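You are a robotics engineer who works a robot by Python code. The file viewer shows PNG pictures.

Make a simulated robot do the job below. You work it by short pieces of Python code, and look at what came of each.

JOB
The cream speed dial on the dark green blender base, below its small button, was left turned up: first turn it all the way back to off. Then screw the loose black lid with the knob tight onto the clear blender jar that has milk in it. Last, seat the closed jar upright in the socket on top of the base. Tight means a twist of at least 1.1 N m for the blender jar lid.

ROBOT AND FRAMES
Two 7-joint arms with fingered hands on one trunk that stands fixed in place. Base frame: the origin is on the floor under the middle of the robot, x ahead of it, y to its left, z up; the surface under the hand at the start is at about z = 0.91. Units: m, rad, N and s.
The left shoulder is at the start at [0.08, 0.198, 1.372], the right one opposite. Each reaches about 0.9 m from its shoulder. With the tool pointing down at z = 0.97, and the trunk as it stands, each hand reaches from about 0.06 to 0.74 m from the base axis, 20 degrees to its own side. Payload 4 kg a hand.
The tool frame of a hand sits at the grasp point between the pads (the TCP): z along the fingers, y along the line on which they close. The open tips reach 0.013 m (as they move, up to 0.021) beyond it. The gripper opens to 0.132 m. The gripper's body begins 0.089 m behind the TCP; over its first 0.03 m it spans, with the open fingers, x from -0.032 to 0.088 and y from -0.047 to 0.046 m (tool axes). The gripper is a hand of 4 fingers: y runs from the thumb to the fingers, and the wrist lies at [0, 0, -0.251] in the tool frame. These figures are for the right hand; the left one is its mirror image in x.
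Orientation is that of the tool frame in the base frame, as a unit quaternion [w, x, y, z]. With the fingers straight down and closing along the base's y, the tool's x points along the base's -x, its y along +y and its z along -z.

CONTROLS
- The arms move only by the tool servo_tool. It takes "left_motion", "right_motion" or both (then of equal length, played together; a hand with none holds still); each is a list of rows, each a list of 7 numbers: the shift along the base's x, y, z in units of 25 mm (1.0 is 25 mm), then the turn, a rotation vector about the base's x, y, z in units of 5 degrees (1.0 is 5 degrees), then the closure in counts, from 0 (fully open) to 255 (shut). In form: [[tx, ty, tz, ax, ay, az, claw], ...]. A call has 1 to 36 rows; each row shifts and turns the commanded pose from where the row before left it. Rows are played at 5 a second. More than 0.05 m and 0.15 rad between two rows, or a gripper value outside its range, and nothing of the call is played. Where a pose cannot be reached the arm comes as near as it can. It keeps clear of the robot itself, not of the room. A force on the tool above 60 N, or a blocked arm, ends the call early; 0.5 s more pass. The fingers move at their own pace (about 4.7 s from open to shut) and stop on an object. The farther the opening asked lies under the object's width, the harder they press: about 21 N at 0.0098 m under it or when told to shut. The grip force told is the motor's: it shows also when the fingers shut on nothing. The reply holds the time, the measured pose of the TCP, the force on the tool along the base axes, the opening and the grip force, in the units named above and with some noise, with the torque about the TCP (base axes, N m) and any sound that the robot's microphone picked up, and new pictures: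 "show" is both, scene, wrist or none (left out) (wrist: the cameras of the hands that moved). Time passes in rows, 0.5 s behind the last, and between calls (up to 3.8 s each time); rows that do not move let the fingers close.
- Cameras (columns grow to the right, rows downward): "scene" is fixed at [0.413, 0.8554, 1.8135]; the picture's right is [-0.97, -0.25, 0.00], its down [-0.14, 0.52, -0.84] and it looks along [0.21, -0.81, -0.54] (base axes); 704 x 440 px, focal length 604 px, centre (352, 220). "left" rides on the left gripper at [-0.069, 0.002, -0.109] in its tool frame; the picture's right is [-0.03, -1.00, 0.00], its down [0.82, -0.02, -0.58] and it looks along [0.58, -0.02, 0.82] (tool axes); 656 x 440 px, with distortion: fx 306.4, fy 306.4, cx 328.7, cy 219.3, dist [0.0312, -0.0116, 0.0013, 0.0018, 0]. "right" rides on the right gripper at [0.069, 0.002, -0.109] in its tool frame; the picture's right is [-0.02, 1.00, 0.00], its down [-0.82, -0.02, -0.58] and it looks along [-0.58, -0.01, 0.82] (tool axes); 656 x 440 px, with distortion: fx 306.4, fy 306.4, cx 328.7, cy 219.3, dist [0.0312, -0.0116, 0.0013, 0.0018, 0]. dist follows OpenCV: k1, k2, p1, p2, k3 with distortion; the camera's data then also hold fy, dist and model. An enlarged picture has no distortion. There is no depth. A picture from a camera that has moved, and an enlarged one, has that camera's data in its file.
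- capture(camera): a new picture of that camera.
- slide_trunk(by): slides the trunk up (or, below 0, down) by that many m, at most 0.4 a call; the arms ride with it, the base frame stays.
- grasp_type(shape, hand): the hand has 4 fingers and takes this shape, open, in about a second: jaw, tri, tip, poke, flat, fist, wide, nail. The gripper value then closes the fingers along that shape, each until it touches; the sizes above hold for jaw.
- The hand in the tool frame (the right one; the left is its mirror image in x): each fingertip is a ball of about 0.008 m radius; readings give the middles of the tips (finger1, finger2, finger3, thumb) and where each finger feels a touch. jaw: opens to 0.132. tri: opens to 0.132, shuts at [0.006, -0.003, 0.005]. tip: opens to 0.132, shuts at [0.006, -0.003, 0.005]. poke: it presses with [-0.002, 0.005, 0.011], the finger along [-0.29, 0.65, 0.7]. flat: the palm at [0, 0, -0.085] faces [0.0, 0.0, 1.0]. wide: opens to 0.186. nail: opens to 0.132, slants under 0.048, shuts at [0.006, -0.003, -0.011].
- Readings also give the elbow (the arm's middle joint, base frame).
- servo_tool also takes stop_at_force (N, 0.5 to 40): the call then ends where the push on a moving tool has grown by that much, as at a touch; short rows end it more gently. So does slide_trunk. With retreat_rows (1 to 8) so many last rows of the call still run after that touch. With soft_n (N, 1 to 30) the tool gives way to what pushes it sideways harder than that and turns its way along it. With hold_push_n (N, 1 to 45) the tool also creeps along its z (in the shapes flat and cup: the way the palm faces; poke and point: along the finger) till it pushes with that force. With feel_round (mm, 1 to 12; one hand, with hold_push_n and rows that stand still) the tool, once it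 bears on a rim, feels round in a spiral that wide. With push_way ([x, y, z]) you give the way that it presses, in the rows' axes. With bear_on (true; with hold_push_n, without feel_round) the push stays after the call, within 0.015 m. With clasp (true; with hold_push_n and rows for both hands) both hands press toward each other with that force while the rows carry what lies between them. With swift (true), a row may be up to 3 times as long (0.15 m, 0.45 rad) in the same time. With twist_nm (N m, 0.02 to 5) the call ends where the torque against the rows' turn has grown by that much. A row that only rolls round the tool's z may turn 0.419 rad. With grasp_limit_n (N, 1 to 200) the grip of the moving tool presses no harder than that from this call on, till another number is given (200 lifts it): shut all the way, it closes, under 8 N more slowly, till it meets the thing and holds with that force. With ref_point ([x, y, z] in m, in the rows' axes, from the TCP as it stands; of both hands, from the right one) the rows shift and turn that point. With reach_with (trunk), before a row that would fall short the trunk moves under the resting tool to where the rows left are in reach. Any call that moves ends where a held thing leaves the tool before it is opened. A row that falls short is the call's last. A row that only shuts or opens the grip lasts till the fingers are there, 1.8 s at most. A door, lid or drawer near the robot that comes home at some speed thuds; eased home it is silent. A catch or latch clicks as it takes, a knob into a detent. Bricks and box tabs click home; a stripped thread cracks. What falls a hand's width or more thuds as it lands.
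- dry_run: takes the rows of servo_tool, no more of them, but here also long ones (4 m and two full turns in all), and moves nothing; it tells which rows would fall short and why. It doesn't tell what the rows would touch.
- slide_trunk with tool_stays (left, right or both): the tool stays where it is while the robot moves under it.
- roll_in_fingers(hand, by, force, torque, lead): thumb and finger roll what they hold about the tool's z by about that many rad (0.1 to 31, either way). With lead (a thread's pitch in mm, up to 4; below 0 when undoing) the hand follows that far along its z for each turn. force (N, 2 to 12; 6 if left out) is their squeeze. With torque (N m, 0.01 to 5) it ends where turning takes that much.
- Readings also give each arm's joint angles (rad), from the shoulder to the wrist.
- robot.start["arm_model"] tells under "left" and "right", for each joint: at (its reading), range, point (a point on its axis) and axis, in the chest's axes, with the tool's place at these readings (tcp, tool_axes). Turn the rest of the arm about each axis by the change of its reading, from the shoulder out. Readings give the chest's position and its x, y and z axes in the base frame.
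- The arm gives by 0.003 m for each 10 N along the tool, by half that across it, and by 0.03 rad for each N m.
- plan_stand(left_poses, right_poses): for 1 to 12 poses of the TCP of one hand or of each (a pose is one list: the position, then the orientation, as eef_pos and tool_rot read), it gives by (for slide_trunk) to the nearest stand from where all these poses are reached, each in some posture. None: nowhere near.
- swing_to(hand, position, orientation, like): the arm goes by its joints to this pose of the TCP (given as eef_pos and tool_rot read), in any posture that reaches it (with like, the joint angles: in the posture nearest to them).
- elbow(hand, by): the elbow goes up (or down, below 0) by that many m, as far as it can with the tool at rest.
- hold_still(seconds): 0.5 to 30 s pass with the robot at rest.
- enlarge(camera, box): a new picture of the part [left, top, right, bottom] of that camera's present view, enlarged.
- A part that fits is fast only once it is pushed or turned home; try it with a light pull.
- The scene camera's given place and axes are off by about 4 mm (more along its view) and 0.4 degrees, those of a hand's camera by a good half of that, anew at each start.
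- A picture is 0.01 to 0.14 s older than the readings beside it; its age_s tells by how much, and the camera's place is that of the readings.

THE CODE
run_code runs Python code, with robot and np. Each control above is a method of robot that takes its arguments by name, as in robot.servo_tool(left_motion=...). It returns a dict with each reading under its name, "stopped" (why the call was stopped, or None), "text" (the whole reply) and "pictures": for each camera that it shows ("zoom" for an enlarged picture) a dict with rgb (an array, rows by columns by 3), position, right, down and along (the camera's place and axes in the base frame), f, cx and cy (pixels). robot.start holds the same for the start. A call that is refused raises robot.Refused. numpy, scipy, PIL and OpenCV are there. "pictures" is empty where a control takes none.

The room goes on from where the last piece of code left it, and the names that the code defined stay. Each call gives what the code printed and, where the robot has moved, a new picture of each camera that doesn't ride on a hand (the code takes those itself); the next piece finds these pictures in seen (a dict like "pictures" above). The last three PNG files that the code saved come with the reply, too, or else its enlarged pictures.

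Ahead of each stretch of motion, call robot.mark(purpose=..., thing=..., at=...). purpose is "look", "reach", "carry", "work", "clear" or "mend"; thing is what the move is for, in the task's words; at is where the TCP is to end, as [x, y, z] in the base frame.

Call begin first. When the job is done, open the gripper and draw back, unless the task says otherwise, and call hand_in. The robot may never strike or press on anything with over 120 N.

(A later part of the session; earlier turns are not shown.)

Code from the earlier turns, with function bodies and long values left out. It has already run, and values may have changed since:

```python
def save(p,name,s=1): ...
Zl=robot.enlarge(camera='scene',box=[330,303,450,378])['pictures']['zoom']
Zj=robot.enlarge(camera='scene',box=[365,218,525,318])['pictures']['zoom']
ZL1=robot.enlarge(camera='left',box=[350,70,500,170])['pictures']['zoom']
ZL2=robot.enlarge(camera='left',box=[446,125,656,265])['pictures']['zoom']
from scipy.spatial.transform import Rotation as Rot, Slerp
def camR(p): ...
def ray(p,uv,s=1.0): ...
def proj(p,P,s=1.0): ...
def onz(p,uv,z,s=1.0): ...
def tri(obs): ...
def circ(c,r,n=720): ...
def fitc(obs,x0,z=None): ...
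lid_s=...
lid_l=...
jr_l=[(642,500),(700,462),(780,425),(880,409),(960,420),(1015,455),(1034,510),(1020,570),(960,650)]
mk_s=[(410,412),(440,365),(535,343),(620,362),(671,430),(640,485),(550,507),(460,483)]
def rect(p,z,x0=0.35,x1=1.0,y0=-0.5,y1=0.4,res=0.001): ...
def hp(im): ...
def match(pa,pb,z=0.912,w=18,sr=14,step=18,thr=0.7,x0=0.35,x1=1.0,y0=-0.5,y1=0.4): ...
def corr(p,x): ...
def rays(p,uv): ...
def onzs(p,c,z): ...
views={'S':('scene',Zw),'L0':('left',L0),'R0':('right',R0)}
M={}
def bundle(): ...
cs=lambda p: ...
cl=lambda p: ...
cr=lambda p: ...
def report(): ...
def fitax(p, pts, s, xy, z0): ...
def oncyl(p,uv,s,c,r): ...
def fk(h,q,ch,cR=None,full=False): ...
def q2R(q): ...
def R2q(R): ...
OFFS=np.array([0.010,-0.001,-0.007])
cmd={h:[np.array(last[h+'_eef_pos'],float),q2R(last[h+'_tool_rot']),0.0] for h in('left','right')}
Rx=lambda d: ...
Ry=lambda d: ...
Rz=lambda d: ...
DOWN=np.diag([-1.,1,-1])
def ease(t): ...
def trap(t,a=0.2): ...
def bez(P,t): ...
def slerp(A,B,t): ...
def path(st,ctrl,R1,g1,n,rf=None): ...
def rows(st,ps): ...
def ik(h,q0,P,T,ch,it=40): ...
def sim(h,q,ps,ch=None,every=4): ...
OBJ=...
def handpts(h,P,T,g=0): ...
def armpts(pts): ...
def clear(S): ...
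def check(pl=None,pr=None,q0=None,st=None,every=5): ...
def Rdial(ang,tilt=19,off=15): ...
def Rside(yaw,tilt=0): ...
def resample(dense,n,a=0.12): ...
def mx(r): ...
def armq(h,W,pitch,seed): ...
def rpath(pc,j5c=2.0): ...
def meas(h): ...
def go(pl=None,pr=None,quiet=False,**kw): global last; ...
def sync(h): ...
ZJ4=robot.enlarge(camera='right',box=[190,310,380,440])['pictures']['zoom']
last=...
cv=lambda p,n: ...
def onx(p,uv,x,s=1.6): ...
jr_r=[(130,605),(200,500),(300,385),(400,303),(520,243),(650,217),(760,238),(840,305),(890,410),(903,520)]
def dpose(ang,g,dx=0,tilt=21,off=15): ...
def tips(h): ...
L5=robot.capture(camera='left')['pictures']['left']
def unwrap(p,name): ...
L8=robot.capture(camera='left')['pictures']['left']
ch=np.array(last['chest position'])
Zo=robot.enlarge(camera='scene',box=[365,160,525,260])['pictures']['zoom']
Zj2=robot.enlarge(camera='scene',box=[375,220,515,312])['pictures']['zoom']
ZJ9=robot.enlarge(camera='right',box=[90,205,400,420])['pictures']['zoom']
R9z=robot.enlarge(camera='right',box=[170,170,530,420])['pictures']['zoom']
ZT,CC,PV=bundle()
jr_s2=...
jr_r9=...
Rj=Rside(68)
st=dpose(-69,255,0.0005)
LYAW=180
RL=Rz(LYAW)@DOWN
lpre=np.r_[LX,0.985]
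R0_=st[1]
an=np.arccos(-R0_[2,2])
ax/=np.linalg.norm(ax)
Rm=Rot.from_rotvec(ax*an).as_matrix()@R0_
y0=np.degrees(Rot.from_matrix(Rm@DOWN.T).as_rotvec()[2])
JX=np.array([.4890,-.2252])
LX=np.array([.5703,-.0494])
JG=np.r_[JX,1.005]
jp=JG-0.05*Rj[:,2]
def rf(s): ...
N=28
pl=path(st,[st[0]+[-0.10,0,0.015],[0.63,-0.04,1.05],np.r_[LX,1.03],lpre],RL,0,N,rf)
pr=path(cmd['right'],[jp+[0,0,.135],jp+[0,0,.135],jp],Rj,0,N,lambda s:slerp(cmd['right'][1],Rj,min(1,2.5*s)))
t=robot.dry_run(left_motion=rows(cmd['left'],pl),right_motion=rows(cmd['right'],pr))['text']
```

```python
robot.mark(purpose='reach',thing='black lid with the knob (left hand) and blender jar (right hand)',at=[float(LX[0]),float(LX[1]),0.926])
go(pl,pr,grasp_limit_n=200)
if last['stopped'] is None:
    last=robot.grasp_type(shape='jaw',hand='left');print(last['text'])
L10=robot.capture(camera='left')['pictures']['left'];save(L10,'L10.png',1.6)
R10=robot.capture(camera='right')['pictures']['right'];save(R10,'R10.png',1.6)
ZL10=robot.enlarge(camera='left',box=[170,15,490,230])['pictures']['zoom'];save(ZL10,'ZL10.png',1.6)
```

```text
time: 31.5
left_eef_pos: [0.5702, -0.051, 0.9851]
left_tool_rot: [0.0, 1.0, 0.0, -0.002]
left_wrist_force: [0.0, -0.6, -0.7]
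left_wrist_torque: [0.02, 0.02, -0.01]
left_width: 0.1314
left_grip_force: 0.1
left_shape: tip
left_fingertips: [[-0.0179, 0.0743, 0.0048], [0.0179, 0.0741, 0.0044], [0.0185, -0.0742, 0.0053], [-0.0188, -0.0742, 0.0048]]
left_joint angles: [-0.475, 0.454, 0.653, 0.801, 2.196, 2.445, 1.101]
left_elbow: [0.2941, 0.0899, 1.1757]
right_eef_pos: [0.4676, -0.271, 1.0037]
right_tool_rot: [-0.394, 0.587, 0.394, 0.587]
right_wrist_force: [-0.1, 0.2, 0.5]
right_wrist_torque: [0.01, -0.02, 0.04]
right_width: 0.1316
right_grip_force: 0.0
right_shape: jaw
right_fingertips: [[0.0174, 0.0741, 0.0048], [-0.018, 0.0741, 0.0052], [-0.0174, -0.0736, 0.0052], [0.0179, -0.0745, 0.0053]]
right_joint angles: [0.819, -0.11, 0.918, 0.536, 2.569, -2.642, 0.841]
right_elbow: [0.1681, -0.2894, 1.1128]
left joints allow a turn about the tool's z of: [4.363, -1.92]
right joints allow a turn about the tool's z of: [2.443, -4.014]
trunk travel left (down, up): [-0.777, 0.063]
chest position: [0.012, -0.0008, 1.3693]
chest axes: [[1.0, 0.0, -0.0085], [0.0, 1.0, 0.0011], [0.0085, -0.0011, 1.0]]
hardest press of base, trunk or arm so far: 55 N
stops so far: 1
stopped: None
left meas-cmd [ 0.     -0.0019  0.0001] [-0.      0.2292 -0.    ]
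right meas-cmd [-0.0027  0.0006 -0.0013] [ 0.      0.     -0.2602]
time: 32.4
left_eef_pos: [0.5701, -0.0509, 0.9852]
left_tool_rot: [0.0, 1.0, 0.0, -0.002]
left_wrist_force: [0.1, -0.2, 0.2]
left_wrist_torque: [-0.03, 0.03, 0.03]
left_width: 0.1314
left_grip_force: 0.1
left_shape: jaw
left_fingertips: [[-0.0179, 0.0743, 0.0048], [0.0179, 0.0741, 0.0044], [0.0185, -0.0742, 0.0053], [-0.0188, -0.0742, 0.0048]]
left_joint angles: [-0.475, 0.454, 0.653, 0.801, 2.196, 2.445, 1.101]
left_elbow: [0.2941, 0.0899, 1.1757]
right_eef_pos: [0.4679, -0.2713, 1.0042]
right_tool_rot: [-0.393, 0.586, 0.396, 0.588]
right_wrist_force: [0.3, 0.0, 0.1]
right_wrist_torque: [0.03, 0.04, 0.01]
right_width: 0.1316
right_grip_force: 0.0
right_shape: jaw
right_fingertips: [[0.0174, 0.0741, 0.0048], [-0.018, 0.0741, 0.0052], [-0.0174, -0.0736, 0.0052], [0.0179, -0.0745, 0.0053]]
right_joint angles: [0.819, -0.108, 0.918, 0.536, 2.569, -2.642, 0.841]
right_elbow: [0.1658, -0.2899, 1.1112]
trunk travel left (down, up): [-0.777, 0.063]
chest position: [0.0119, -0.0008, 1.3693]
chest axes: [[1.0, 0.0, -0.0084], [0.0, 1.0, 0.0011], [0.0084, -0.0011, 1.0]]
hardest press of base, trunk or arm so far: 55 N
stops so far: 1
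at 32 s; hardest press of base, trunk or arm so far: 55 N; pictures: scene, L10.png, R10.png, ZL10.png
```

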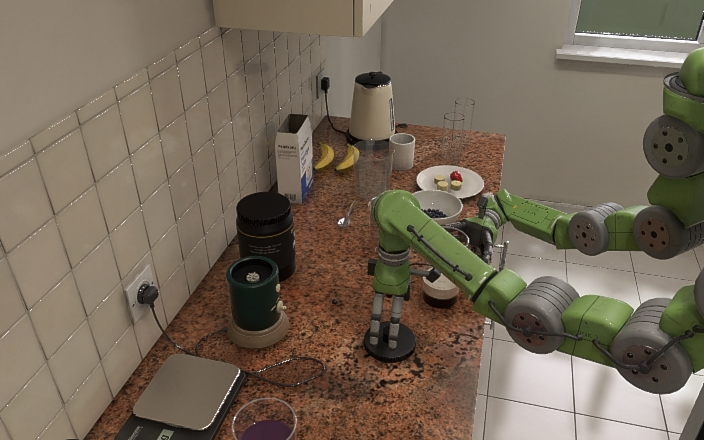

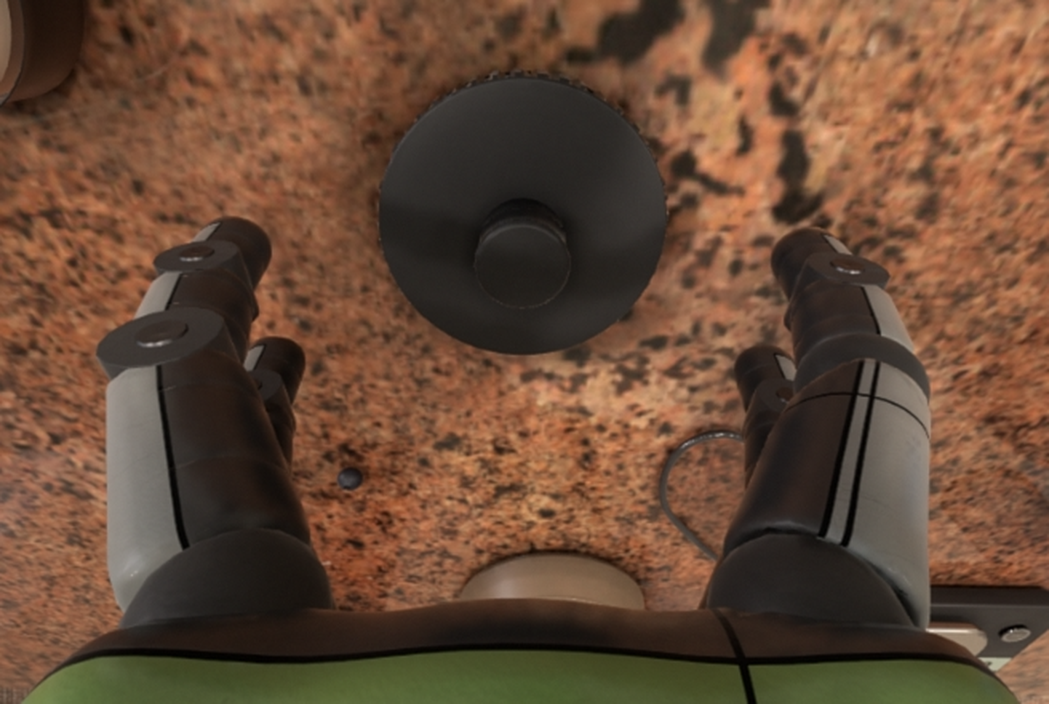

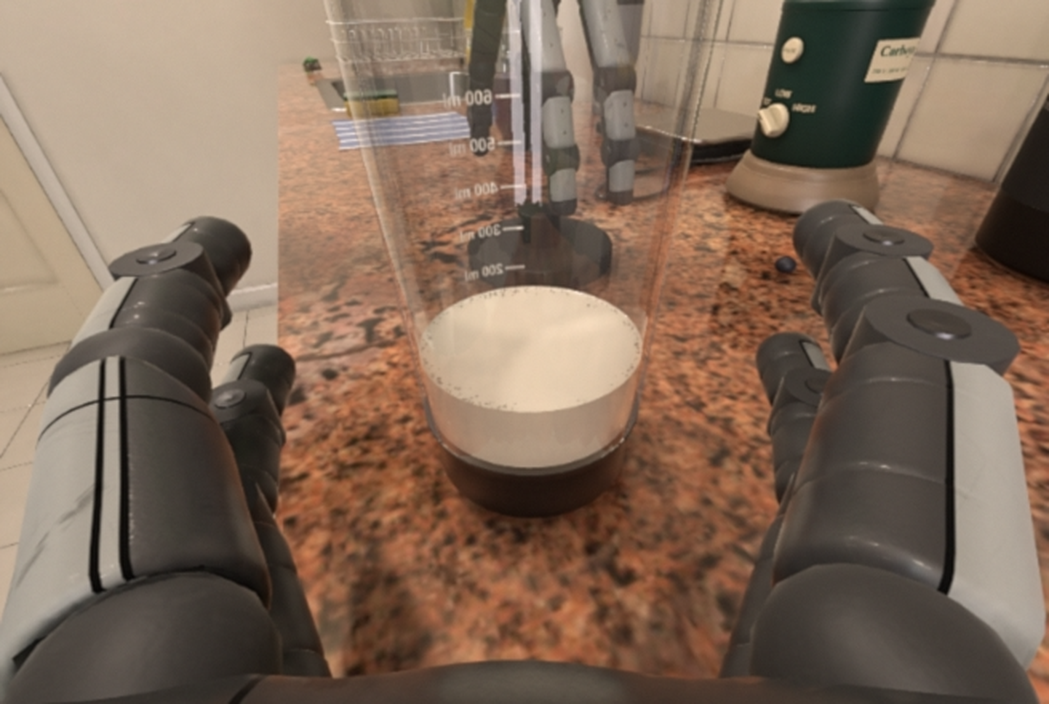

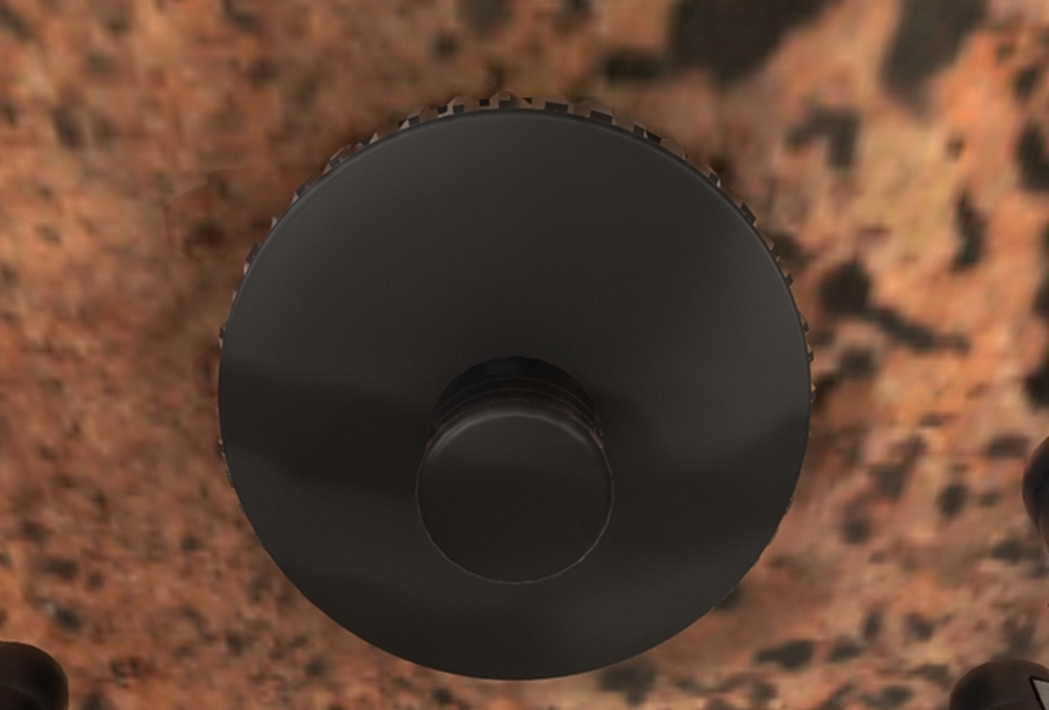

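```python
views.update({'L10':('left',L10),'R10':('right',R10)})
for a,b in[('S','L10'),('L0','L10'),('R0','L10'),('R9','L10'),('S','R10'),('R9','R10'),('L10','R10')]:
    m=match(views[a][1],views[b][1]);M[a,b]=m
    if m:print(a,b,len(m),np.mean([k[3] for k in m],0),np.std([k[3] for k in m],0))
ZT,CC,PV=bundle()
lid10=[(515,107),(400,128),(300,200),(235,300),(220,400),(250,525),(340,630),(440,672),(520,680),(640,655),(740,580),(800,480),(811,390),(785,275),(720,190),(630,130)]
print('lid',fitc([(cv(ZL10,'L10'),lid10,1.6),(cs(Zl),lid_s,1.6)],[.57,-.05,.05,.927]))
print('lid',fitc([(cl(ZL10),lid10,1.6)],[.57,-.05,.05],z=.926))
mk10=[(420,345),(445,307),(490,289),(535,285),(590,295),(630,318),(643,350),(625,385),(580,406),(530,412),(480,405),(440,385)]
print('milk',fitc([(cv(R10,'R10'),mk10,1.6),(cs(Zj),mk_s,1.6)],[.49,-.22,.04,.967]))
print('milk',fitc([(cl(R10) if False else cr(R10),mk10,1.6)],[.49,-.22,.04],z=.967))
print('jar rim',fitc([(cs(Zj2),jr_s2,1.6),(cv(ZL2,'L0'),jr_l,1.6),(cv(ZJ4,'R3'),jr_r,1.6),(cv(ZJ9,'R9'),jr_r9,1.6)],[.487,-.223,.05,1.075]))
z=robot.enlarge(camera='scene',box=[250,278,330,333])['pictures']['zoom'];save(z,'z.png',1.4)
ZD10=robot.enlarge(camera='right',box=[440,45,530,105])['pictures']['zoom'];save(ZD10,'ZD10.png',1.6)
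```

```text
S L10 160 [-0.0041  0.0022  0.    ] [0.0039 0.0041 0.    ]
L0 L10 62 [-0.0009 -0.0071  0.    ] [0.0027 0.0019 0.    ]
R0 L10 114 [-0.0054  0.0008  0.    ] [0.0025 0.0035 0.    ]
R9 L10 126 [-0.0025 -0.0002  0.    ] [0.0029 0.0027 0.    ]
S R10 150 [-0.0018  0.0031  0.    ] [0.001  0.0009 0.    ]
R9 R10 108 [ 0.0023 -0.0002  0.    ] [0.0027 0.0035 0.    ]
L10 R10 68 [0.0031 0.0005 0.    ] [0.0034 0.0039 0.    ]
z 0.9104400520733941 0.0002925019563683349 rms 0.28508276012403905 mm
scene [-0.0004 -0.0031 -0.0025 -0.0049 -0.0013 -0.0012] [0.0007 0.0005 0.0013 0.0003 0.0006 0.0004]
left [ 0.0014  0.0014 -0.0069  0.0001  0.0012  0.0024] [0.0002 0.0002 0.0004 0.0006 0.0006 0.0007]
right [0.0005 0.0013 0.0039 0.0035 0.0036 0.0015] [0.0003 0.0002 0.0005 0.0006 0.0007 0.0007]
lid (array([ 0.5697, -0.0501,  0.0533,  0.9261]), np.float64(0.0005539727266904291))
lid (array([ 0.5693, -0.0503,  0.0533]), np.float64(0.00031280897782071196))
milk (array([ 0.4888, -0.2257,  0.042 ,  0.9674]), np.float64(0.0006367345055524921))
milk (array([ 0.4891, -0.2248,  0.0423]), np.float64(0.0006404300065405521))
jar rim (array([ 0.4886, -0.2255,  0.0495,  1.0745]), np.float64(0.0006539522565610789))
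at 32 s; hardest press of base, trunk or arm so far: 55 N; pictures: z.png, ZD10.png
```

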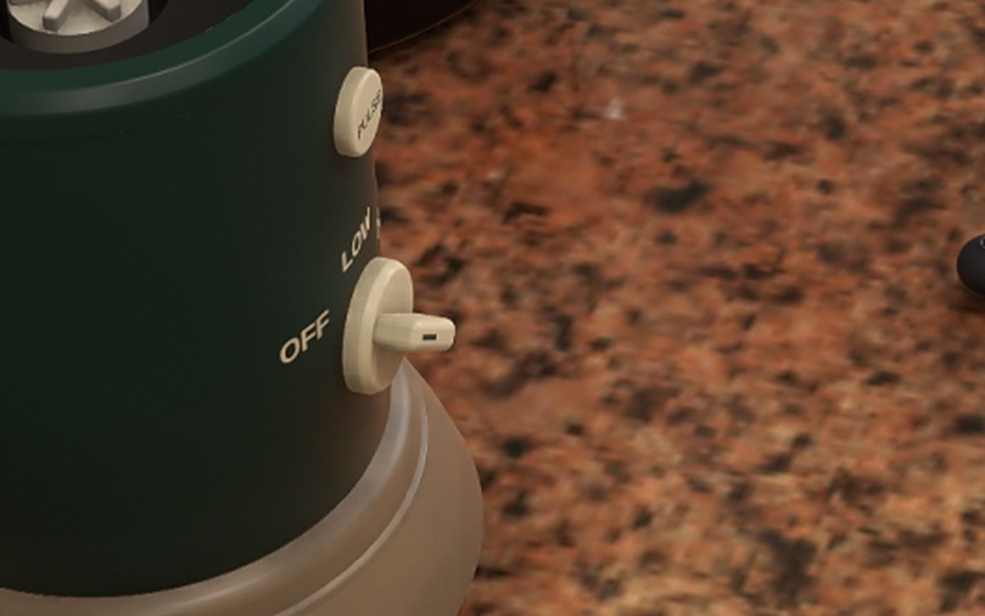

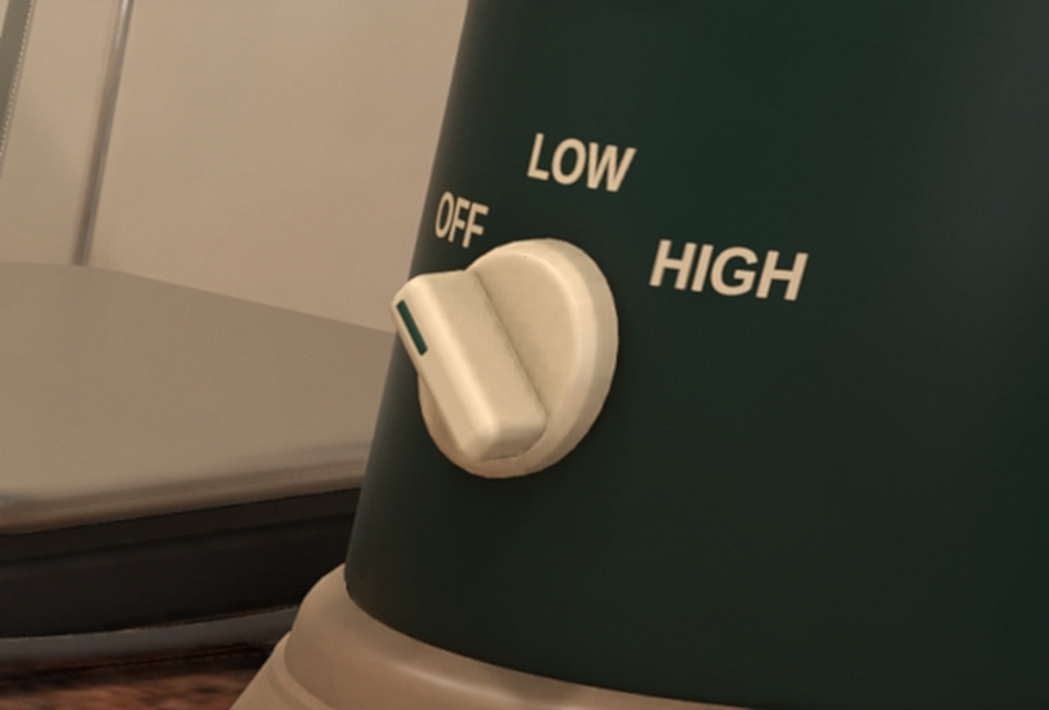

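```python
LX=np.array([.5695,-.0502]);JX=np.array([.4889,-.2252])
cmd['left'][0]=meas('left')[0];cmd['right'][0]=meas('right')[0]
JG=np.r_[JX,1.005]-0.001*Rj[:,2]
pl=path(cmd['left'],[np.r_[LX,0.935]],RL,30,8)
pr=path(cmd['right'],[JG],Rj,45,8)
for i in range(8):pl[i][2]=min(30,8*(i+1));pr[i][2]=min(45,8*(i+1))
go(pl,pr)
print(tips('left'));print(tips('right'))
L11=robot.capture(camera='left')['pictures']['left'];save(L11,'L11.png',1.6)
R11=robot.capture(camera='right')['pictures']['right'];save(R11,'R11.png',1.6)
```

```text
time: 34.5
left_eef_pos: [0.5691, -0.0498, 0.9346]
left_tool_rot: [0.0, 1.0, 0.0, -0.002]
left_wrist_force: [0.4, 1.1, -1.5]
left_wrist_torque: [0.0, -0.01, 0.03]
left_width: 0.1153
left_grip_force: 0.2
left_shape: jaw
left_fingertips: [[-0.0182, 0.066, 0.0051], [0.0183, 0.0659, 0.0045], [0.0184, -0.0656, 0.0054], [-0.019, -0.0668, 0.0044]]
left_joint angles: [-0.473, 0.466, 0.504, 0.84, 2.316, 2.272, 1.222]
left_elbow: [0.287, 0.0928, 1.1537]
right_eef_pos: [0.4886, -0.2258, 1.005]
right_tool_rot: [-0.393, 0.586, 0.396, 0.588]
right_wrist_force: [0.2, 0.2, 0.2]
right_wrist_torque: [0.01, -0.04, 0.01]
right_width: 0.1054
right_grip_force: 0.0
right_shape: jaw
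right_fingertips: [[0.0181, 0.0608, 0.0056], [-0.0188, 0.0614, 0.0058], [-0.018, -0.061, 0.0068], [0.0184, -0.0615, 0.0067]]
right_joint angles: [0.707, -0.18, 0.913, 0.644, 2.431, -2.416, 0.709]
right_elbow: [0.16, -0.2698, 1.102]
left joints allow a turn about the tool's z of: [4.363, -1.745]
right joints allow a turn about the tool's z of: [2.443, -3.84]
trunk travel left (down, up): [-0.777, 0.063]
chest position: [0.0119, -0.0006, 1.3693]
chest axes: [[1.0, 0.0, -0.0084], [0.0, 1.0, 0.0009], [0.0084, -0.0009, 1.0]]
hardest press of base, trunk or arm so far: 55 N
stops so far: 1
stopped: None
left meas-cmd [-0.0004  0.0004 -0.0004] [0.     0.2292 0.    ]
right meas-cmd [0.0001 0.0003 0.    ] [-0.1109 -0.2702 -0.193 ]
[[ 0.5509 -0.1158  0.9296]
 [ 0.5874 -0.1157  0.93  ]
 [ 0.5875  0.0158  0.9291]
 [ 0.5501  0.017   0.9303]]
[[ 0.5469 -0.2435  1.0234]
 [ 0.5477 -0.2437  0.9865]
 [ 0.4348 -0.1965  0.9867]
 [ 0.4341 -0.1963  1.0231]]
at 34 s; hardest press of base, trunk or arm so far: 55 N; pictures: scene, L11.png, R11.png
```

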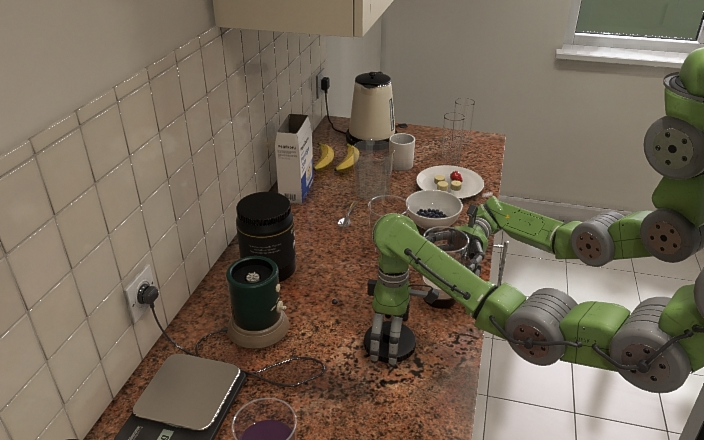

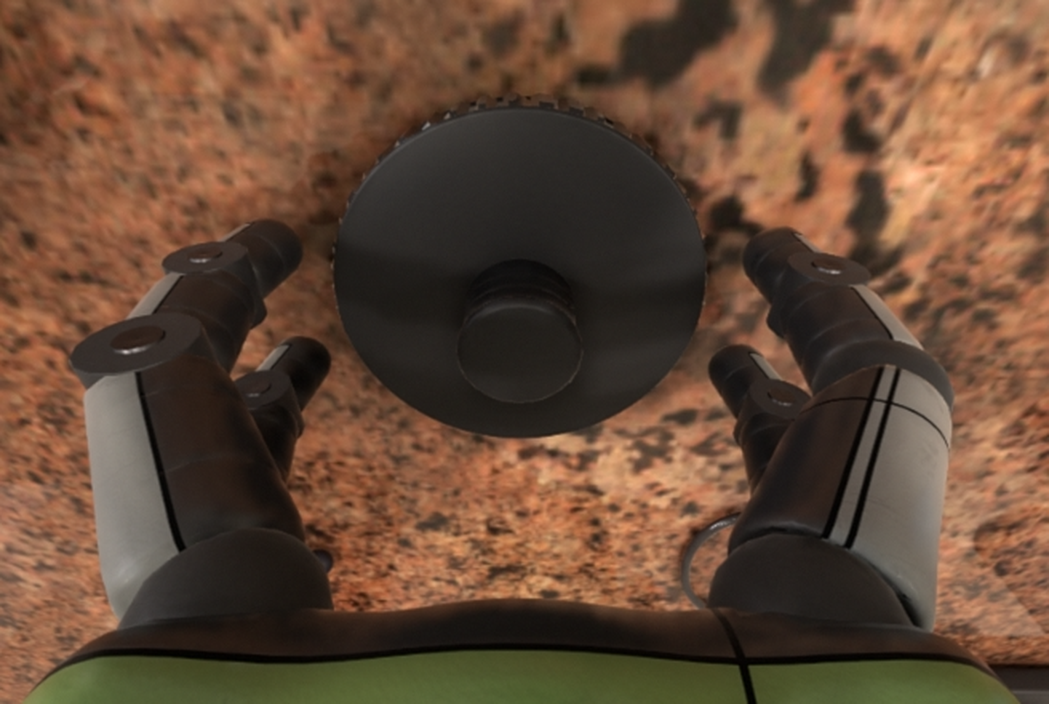

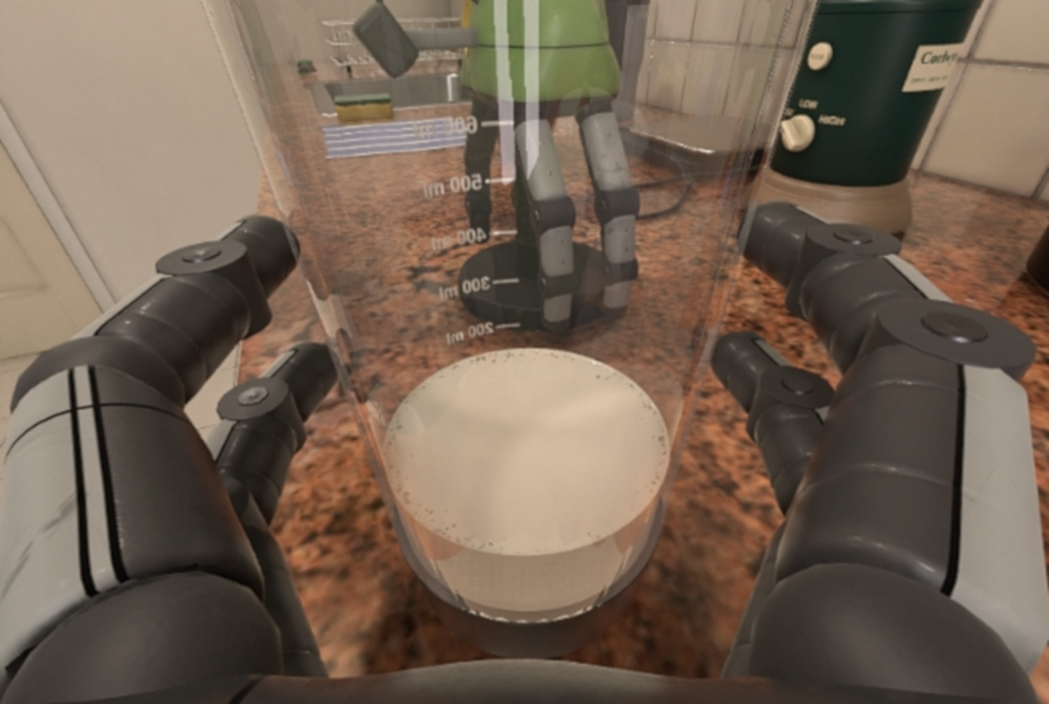

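```python
pl=[[np.r_[LX,z],RL,g] for z,g in[(.931,30),(.927,30),(.9256,30),(.9256,60),(.9256,255),(.9256,255),(.9256,255),(.9256,255)]]
pr=[[JG,Rj,g] for g in(45,45,55,80,255,255,255,255)]
go(pl,pr,grasp_limit_n=200)
print(tips('left'));print(tips('right'))
L12=robot.capture(camera='left')['pictures']['left'];save(L12,'L12.png',1.6)
R12=robot.capture(camera='right')['pictures']['right'];save(R12,'R12.png',1.6)
z=robot.enlarge(camera='scene',box=[330,303,450,378])['pictures']['zoom'];save(z,'z.png',1.4)
```

```text
time: 37.5
left_eef_pos: [0.5704, -0.0497, 0.925]
left_tool_rot: [0.0, 1.0, 0.0, -0.002]
left_wrist_force: [0.0, 0.1, -0.3]
left_mean force: [0.21, 0.16, -0.03]
left_wrist_torque: [-0.02, -0.03, 0.02]
left_width: 0.0927
left_grip_force: 21.3
left_shape: jaw
left_fingertips: [[-0.0181, 0.0527, 0.0043], [0.0173, 0.0543, 0.0061], [0.0188, -0.0547, 0.0052], [-0.0192, -0.055, 0.0053]]
left_touch: [[-0.017, 0.0496, 0.0035], [0.0178, 0.0482, 0.0042], [0.0165, -0.0507, 0.0031], [-0.0171, -0.0507, 0.0014]]
left_joint angles: [-0.473, 0.471, 0.478, 0.84, 2.339, 2.236, 1.244]
left_elbow: [0.2881, 0.0915, 1.1504]
right_eef_pos: [0.4887, -0.2255, 1.0048]
right_tool_rot: [-0.395, 0.585, 0.395, 0.587]
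right_wrist_force: [1.4, 0.5, 0.5]
right_mean force: [0.69, 0.62, -0.11]
right_wrist_torque: [0.09, -0.04, -0.01]
right_width: 0.0821
right_grip_force: 21.8
right_shape: jaw
right_fingertips: [[0.0177, 0.0493, 0.0051], [-0.0177, 0.0483, 0.0048], [-0.018, -0.0495, 0.0045], [0.0188, -0.0502, 0.0054]]
right_touch: [[0.0187, 0.0457, 0.0046], [-0.0173, 0.0446, 0.0052], [-0.018, -0.0441, 0.004], [0.019, -0.047, 0.003]]
right_joint angles: [0.707, -0.18, 0.913, 0.644, 2.433, -2.416, 0.707]
right_elbow: [0.16, -0.2698, 1.102]
left joints allow a turn about the tool's z of: [4.363, -1.745]
right joints allow a turn about the tool's z of: [2.443, -3.84]
trunk travel left (down, up): [-0.777, 0.063]
chest position: [0.0122, -0.0005, 1.3693]
chest axes: [[1.0, 0.0, -0.0086], [0.0, 1.0, 0.0009], [0.0086, -0.0009, 1.0]]
hardest press of base, trunk or arm so far: 55 N
stops so far: 1
stopped: None
left meas-cmd [ 0.0009  0.0005 -0.0006] [0.     0.2292 0.    ]
right meas-cmd [ 0.0002  0.0006 -0.0002] [ 0.0907 -0.1344 -0.0352]
[[ 0.5523 -0.1024  0.9208]
 [ 0.5877 -0.104   0.9188]
 [ 0.5892  0.005   0.9197]
 [ 0.5512  0.0053  0.9198]]
[[ 0.5363 -0.2393  1.0226]
 [ 0.5353 -0.2391  0.9872]
 [ 0.4445 -0.2027  0.9867]
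 [ 0.4441 -0.2017  1.0235]]
at 38 s; hardest press of base, trunk or arm so far: 55 N; pictures: scene, L12.png, R12.png, z.png
```

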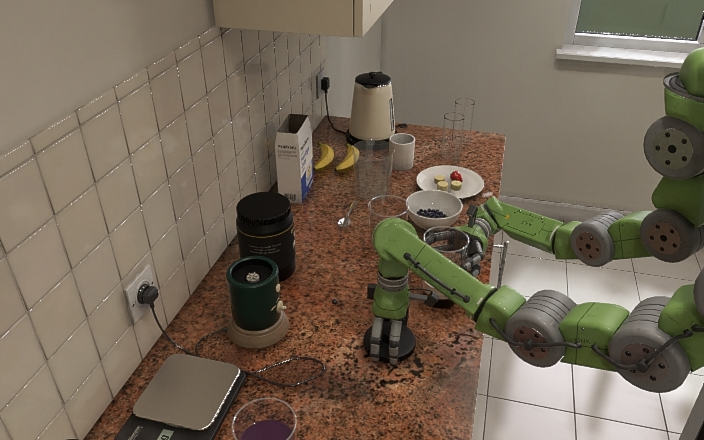

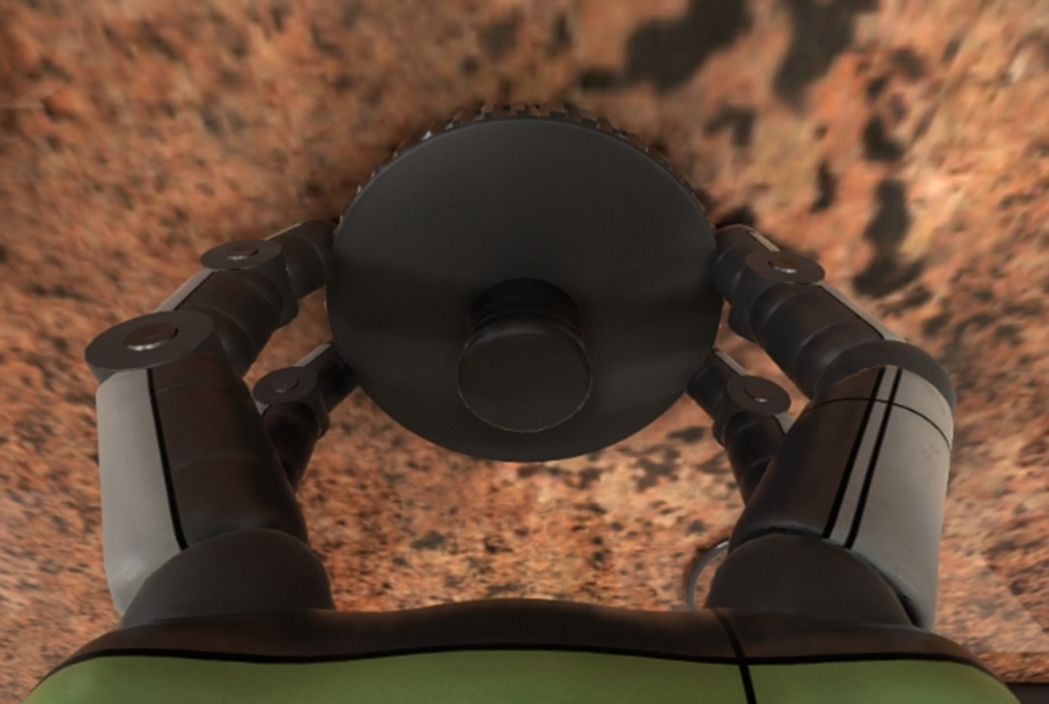

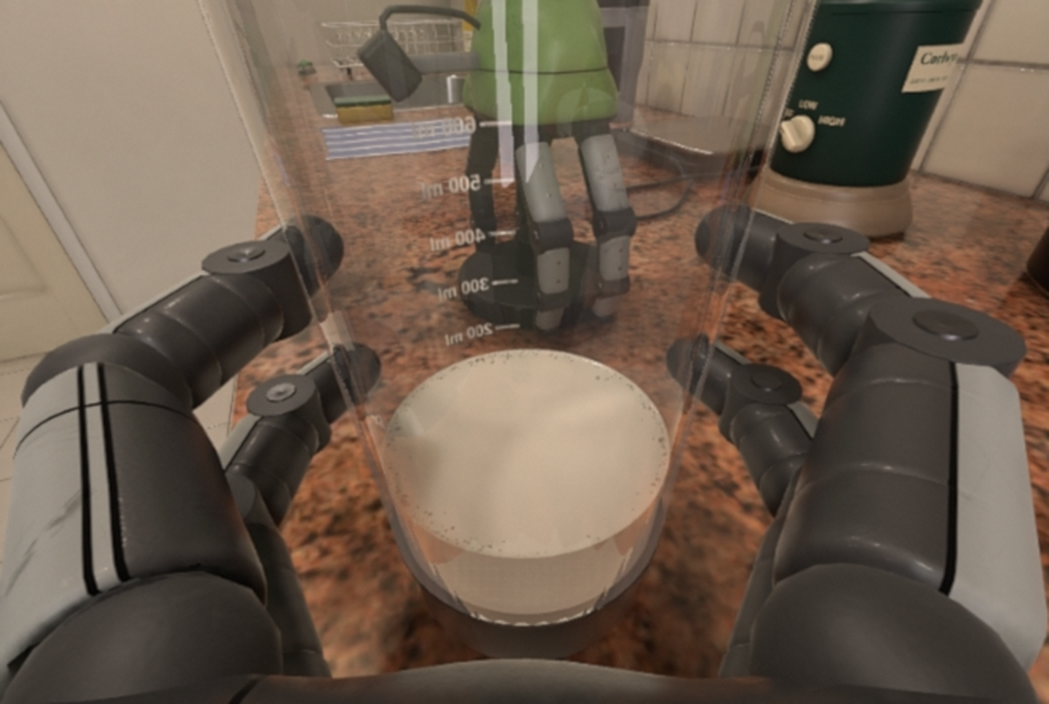

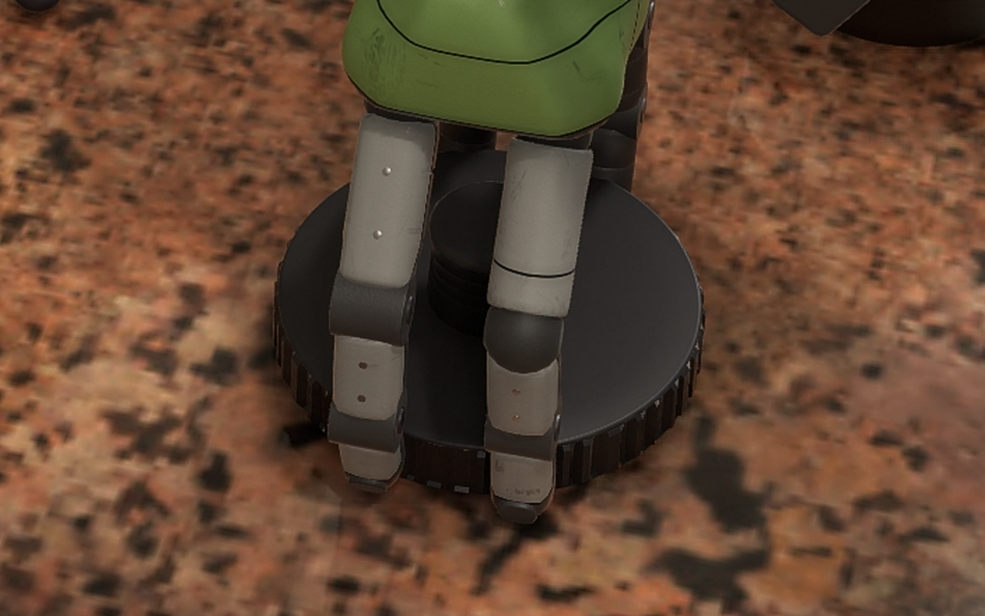

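```python
del OBJ['lid'],OBJ['knob']
YJ=295
hov=np.r_[JX,1.099]
pl=path(cmd['left'],[np.r_[LX,1.07],np.r_[LX,1.16],np.r_[JX,1.17],hov],None,255,22,lambda s:Rz(180+(YJ-180)*s)@DOWN)
print(mx(rows(cmd['left'],pl)))
q1=check(pl,None,every=3)
print('lid-jar gap',[round(max(np.linalg.norm(p[0][:2]-JX)-.104,p[0][2]-.0146-1.0745),3) for p in pl])
tr=[[np.r_[JX,1.077],Rz(YJ-a)@DOWN,255] for a in np.linspace(0,320,9)]
check(tr,None,q1,{'left':pl[-1],'right':cmd['right']},every=1)
print(fk('left',q1['left'],ch+OFFS,full=True)[2])
print(robot.dry_run(left_motion=rows(cmd['left'],pl+tr))['text'])
```

```text
(np.float64(0.0272), np.float64(0.114))
l 2 [-0.47  0.47  0.56  0.84  2.25  2.38  1.27] err 0.000 [ 0.569 -0.05   0.958] el [0.3  0.09 1.16]
l 5 [-0.49  0.48  0.74  0.78  2.01  2.68  1.36] err 0.000 [ 0.567 -0.056  1.034] el [0.31 0.08 1.19]
l 8 [-0.53  0.53  0.93  0.6   1.85  2.86  1.58] err 0.000 [ 0.556 -0.079  1.095] el [0.31 0.07 1.23]
l 11 [-0.62  0.62  1.01  0.43  1.85  2.86  2.01] err 0.000 [ 0.537 -0.121  1.131] el [0.3  0.04 1.27]
l 14 [-0.72  0.72  0.91  0.44  1.84  2.86  2.45] err 0.000 [ 0.513 -0.173  1.141] el [0.3  0.02 1.28]
l 17 [-0.79  0.8   0.67  0.59  1.84  2.86  2.87] err 0.000 [ 0.493 -0.215  1.123] el [ 0.29 -0.01  1.26]
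l 20 [-0.8   0.82  0.49  0.74  1.84  2.86  3.  ] err 0.021 [ 0.489 -0.225  1.101] el [ 0.29 -0.01  1.24]
l 21 [-0.8   0.83  0.48  0.76  1.84  2.86  3.  ] err 0.024 [ 0.489 -0.225  1.099] el [ 0.3  -0.01  1.24]
{'l-jar': (0.01, 21), 'l-top': (0.004, 0), 'arms': (0.053, 21)}
lid-jar gap [np.float64(0.089), np.float64(0.089), np.float64(0.089), np.float64(0.088), np.float64(0.086), np.float64(0.082), np.float64(0.076), np.float64(0.068), np.float64(0.057), np.float64(0.044), np.float64(0.032), np.float64(0.042), np.float64(0.048), np.float64(0.051), np.float64(0.051), np.float64(0.049), np.float64(0.043), np.float64(0.034), np.float64(0.025), np.float64(0.017), np.float64(0.012), np.float64(0.01)]
l 0 [-0.8   0.85  0.3   0.91  1.84  2.86  3.  ] err 0.024 [ 0.489 -0.225  1.077] el [ 0.3  -0.01  1.22]
l 1 [-0.81  0.81  0.42  0.8   1.94  2.76  2.49] err 0.000 [ 0.489 -0.225  1.077] el [ 0.29 -0.02  1.22]
l 2 [-0.81  0.77  0.56  0.67  2.03  2.66  1.88] err 0.000 [ 0.489 -0.225  1.077] el [ 0.29 -0.01  1.24]
l 3 [-0.81  0.74  0.68  0.53  2.12  2.55  1.27] err 0.000 [ 0.489 -0.225  1.077] el [ 0.28 -0.01  1.25]
l 4 [-0.81  0.72  0.79  0.39  2.19  2.45  0.65] err 0.000 [ 0.489 -0.225  1.077] el [ 0.28 -0.01  1.26]
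l 5 [-0.81  0.73  0.88  0.24  2.27  2.35  0.02] err 0.000 [ 0.489 -0.225  1.077] el [ 0.28 -0.01  1.28]
l 6 [-0.81  0.74  0.96  0.1   2.33  2.25 -0.61] err 0.000 [ 0.489 -0.225  1.077] el [ 0.28 -0.    1.3 ]
l 7 [-0.81  0.76  0.98  0.03  2.36  2.21 -1.28] err 0.000 [ 0.489 -0.225  1.077] el [ 0.28 -0.    1.3 ]
l 8 [-0.81  0.76  0.98  0.03  2.36  2.21 -1.98] err 0.000 [ 0.489 -0.225  1.077] el [ 0.28 -0.    1.3 ]
{'l-jar': (-0.012, 0), 'arms': (0.03, 2)}
[[ 0.0871  0.1963  1.4605]
 [ 0.0871  0.1963  1.3605]
 [ 0.1735  0.1082  1.2465]
 [ 0.2935 -0.0144  1.2373]
 [ 0.3656 -0.088   1.2515]
 [ 0.4937 -0.2189  1.3491]
 [ 0.4941 -0.2185  1.2791]]
left hand would fall short: row 21, 22, 23 (row 21: joint 6, 7 at its end (1 is at the shoulder); short by 0.007 m and 0.052 rad; another posture of the arm reaches the last pose; with reach_with the robot looks for a place from which the rows are in reach)
left fingertips at the last pose, as now bent (base frame): [[0.528, -0.184, 1.072], [0.496, -0.168, 1.07], [0.45, -0.267, 1.071], [0.483, -0.283, 1.071]]
at 38 s; hardest press of base, trunk or arm so far: 55 N; pictures: scene
```

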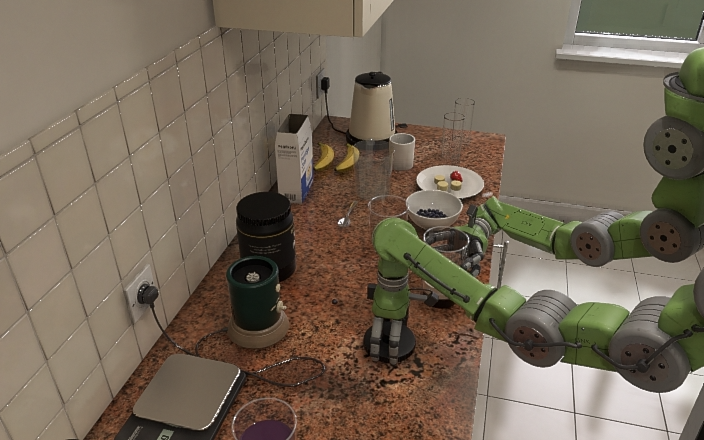

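```python
YJ=280
pl=path(cmd['left'],[np.r_[LX,1.07],np.r_[LX,1.15],np.r_[JX,1.15],hov],None,255,21,lambda s:Rz(180+(YJ-180)*s)@DOWN)
print('lid-jar gap',min([round(max(np.linalg.norm(p[0][:2]-JX)-.104,p[0][2]-.0146-1.0745),3) for p in pl[:16]]))
t=robot.dry_run(left_motion=rows(cmd['left'],pl))['text'];assert t.startswith('every row'),t
robot.mark(purpose='carry',thing='black lid with the knob',at=[float(JX[0]),float(JX[1]),1.08])
go(pl)
L13=robot.capture(camera='left')['pictures']['left'];save(L13,'L13.png',1.6)
R13=robot.capture(camera='right')['pictures']['right'];save(R13,'R13.png',1.6)
Z13=robot.enlarge(camera='scene',box=[385,195,505,270])['pictures']['zoom'];save(Z13,'Z13.png',1.6)
```

```text
lid-jar gap 0.028
time: 42.8
left_eef_pos: [0.4886, -0.2258, 1.099]
left_tool_rot: [0.001, 0.643, 0.766, -0.003]
left_wrist_force: [-0.4, 0.6, 0.0]
left_wrist_torque: [0.03, -0.03, 0.01]
left_width: 0.0927
left_grip_force: 21.0
left_shape: jaw
left_fingertips: [[-0.0181, 0.0527, 0.0043], [0.0173, 0.0543, 0.0061], [0.0188, -0.0547, 0.0052], [-0.0192, -0.055, 0.0053]]
left_touch: [[-0.0172, 0.0488, 0.0041], [0.0168, 0.0488, 0.004], [0.0175, -0.0505, 0.0042], [-0.0171, -0.0512, 0.0013]]
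left_joint angles: [-0.812, 0.824, 0.419, 0.834, 1.815, 2.892, 2.801]
left_elbow: [0.2809, -0.0161, 1.2378]
right_eef_pos: [0.4888, -0.2254, 1.005]
right_tool_rot: [-0.394, 0.586, 0.394, 0.588]
right_wrist_force: [0.1, 0.4, 0.0]
right_wrist_torque: [0.03, -0.01, 0.04]
right_width: 0.082
right_grip_force: 20.8
right_shape: jaw
right_fingertips: [[0.0177, 0.0493, 0.0051], [-0.0177, 0.0483, 0.0048], [-0.018, -0.0495, 0.0045], [0.0188, -0.0502, 0.0054]]
right_touch: [[0.0195, 0.0452, 0.0038], [-0.0176, 0.0438, 0.0034], [-0.0181, -0.0438, 0.0034], [0.0188, -0.0469, 0.0019]]
right_joint angles: [0.705, -0.162, 0.862, 0.684, 2.431, -2.412, 0.712]
right_elbow: [0.1619, -0.2687, 1.0988]
left joints allow a turn about the tool's z of: [6.283, -0.175]
trunk travel left (down, up): [-0.777, 0.063]
chest position: [0.012, -0.0017, 1.3715]
chest axes: [[1.0, 0.0, -0.0084], [0.0, 1.0, 0.0016], [0.0084, -0.0016, 1.0]]
hardest press of base, trunk or arm so far: 55 N
stops so far: 1
stopped: None
left meas-cmd [-0.0003 -0.0006  0.    ] [-0.337   0.1332 -0.0219]
at 43 s; hardest press of base, trunk or arm so far: 55 N; pictures: scene, L13.png, R13.png, Z13.png
```

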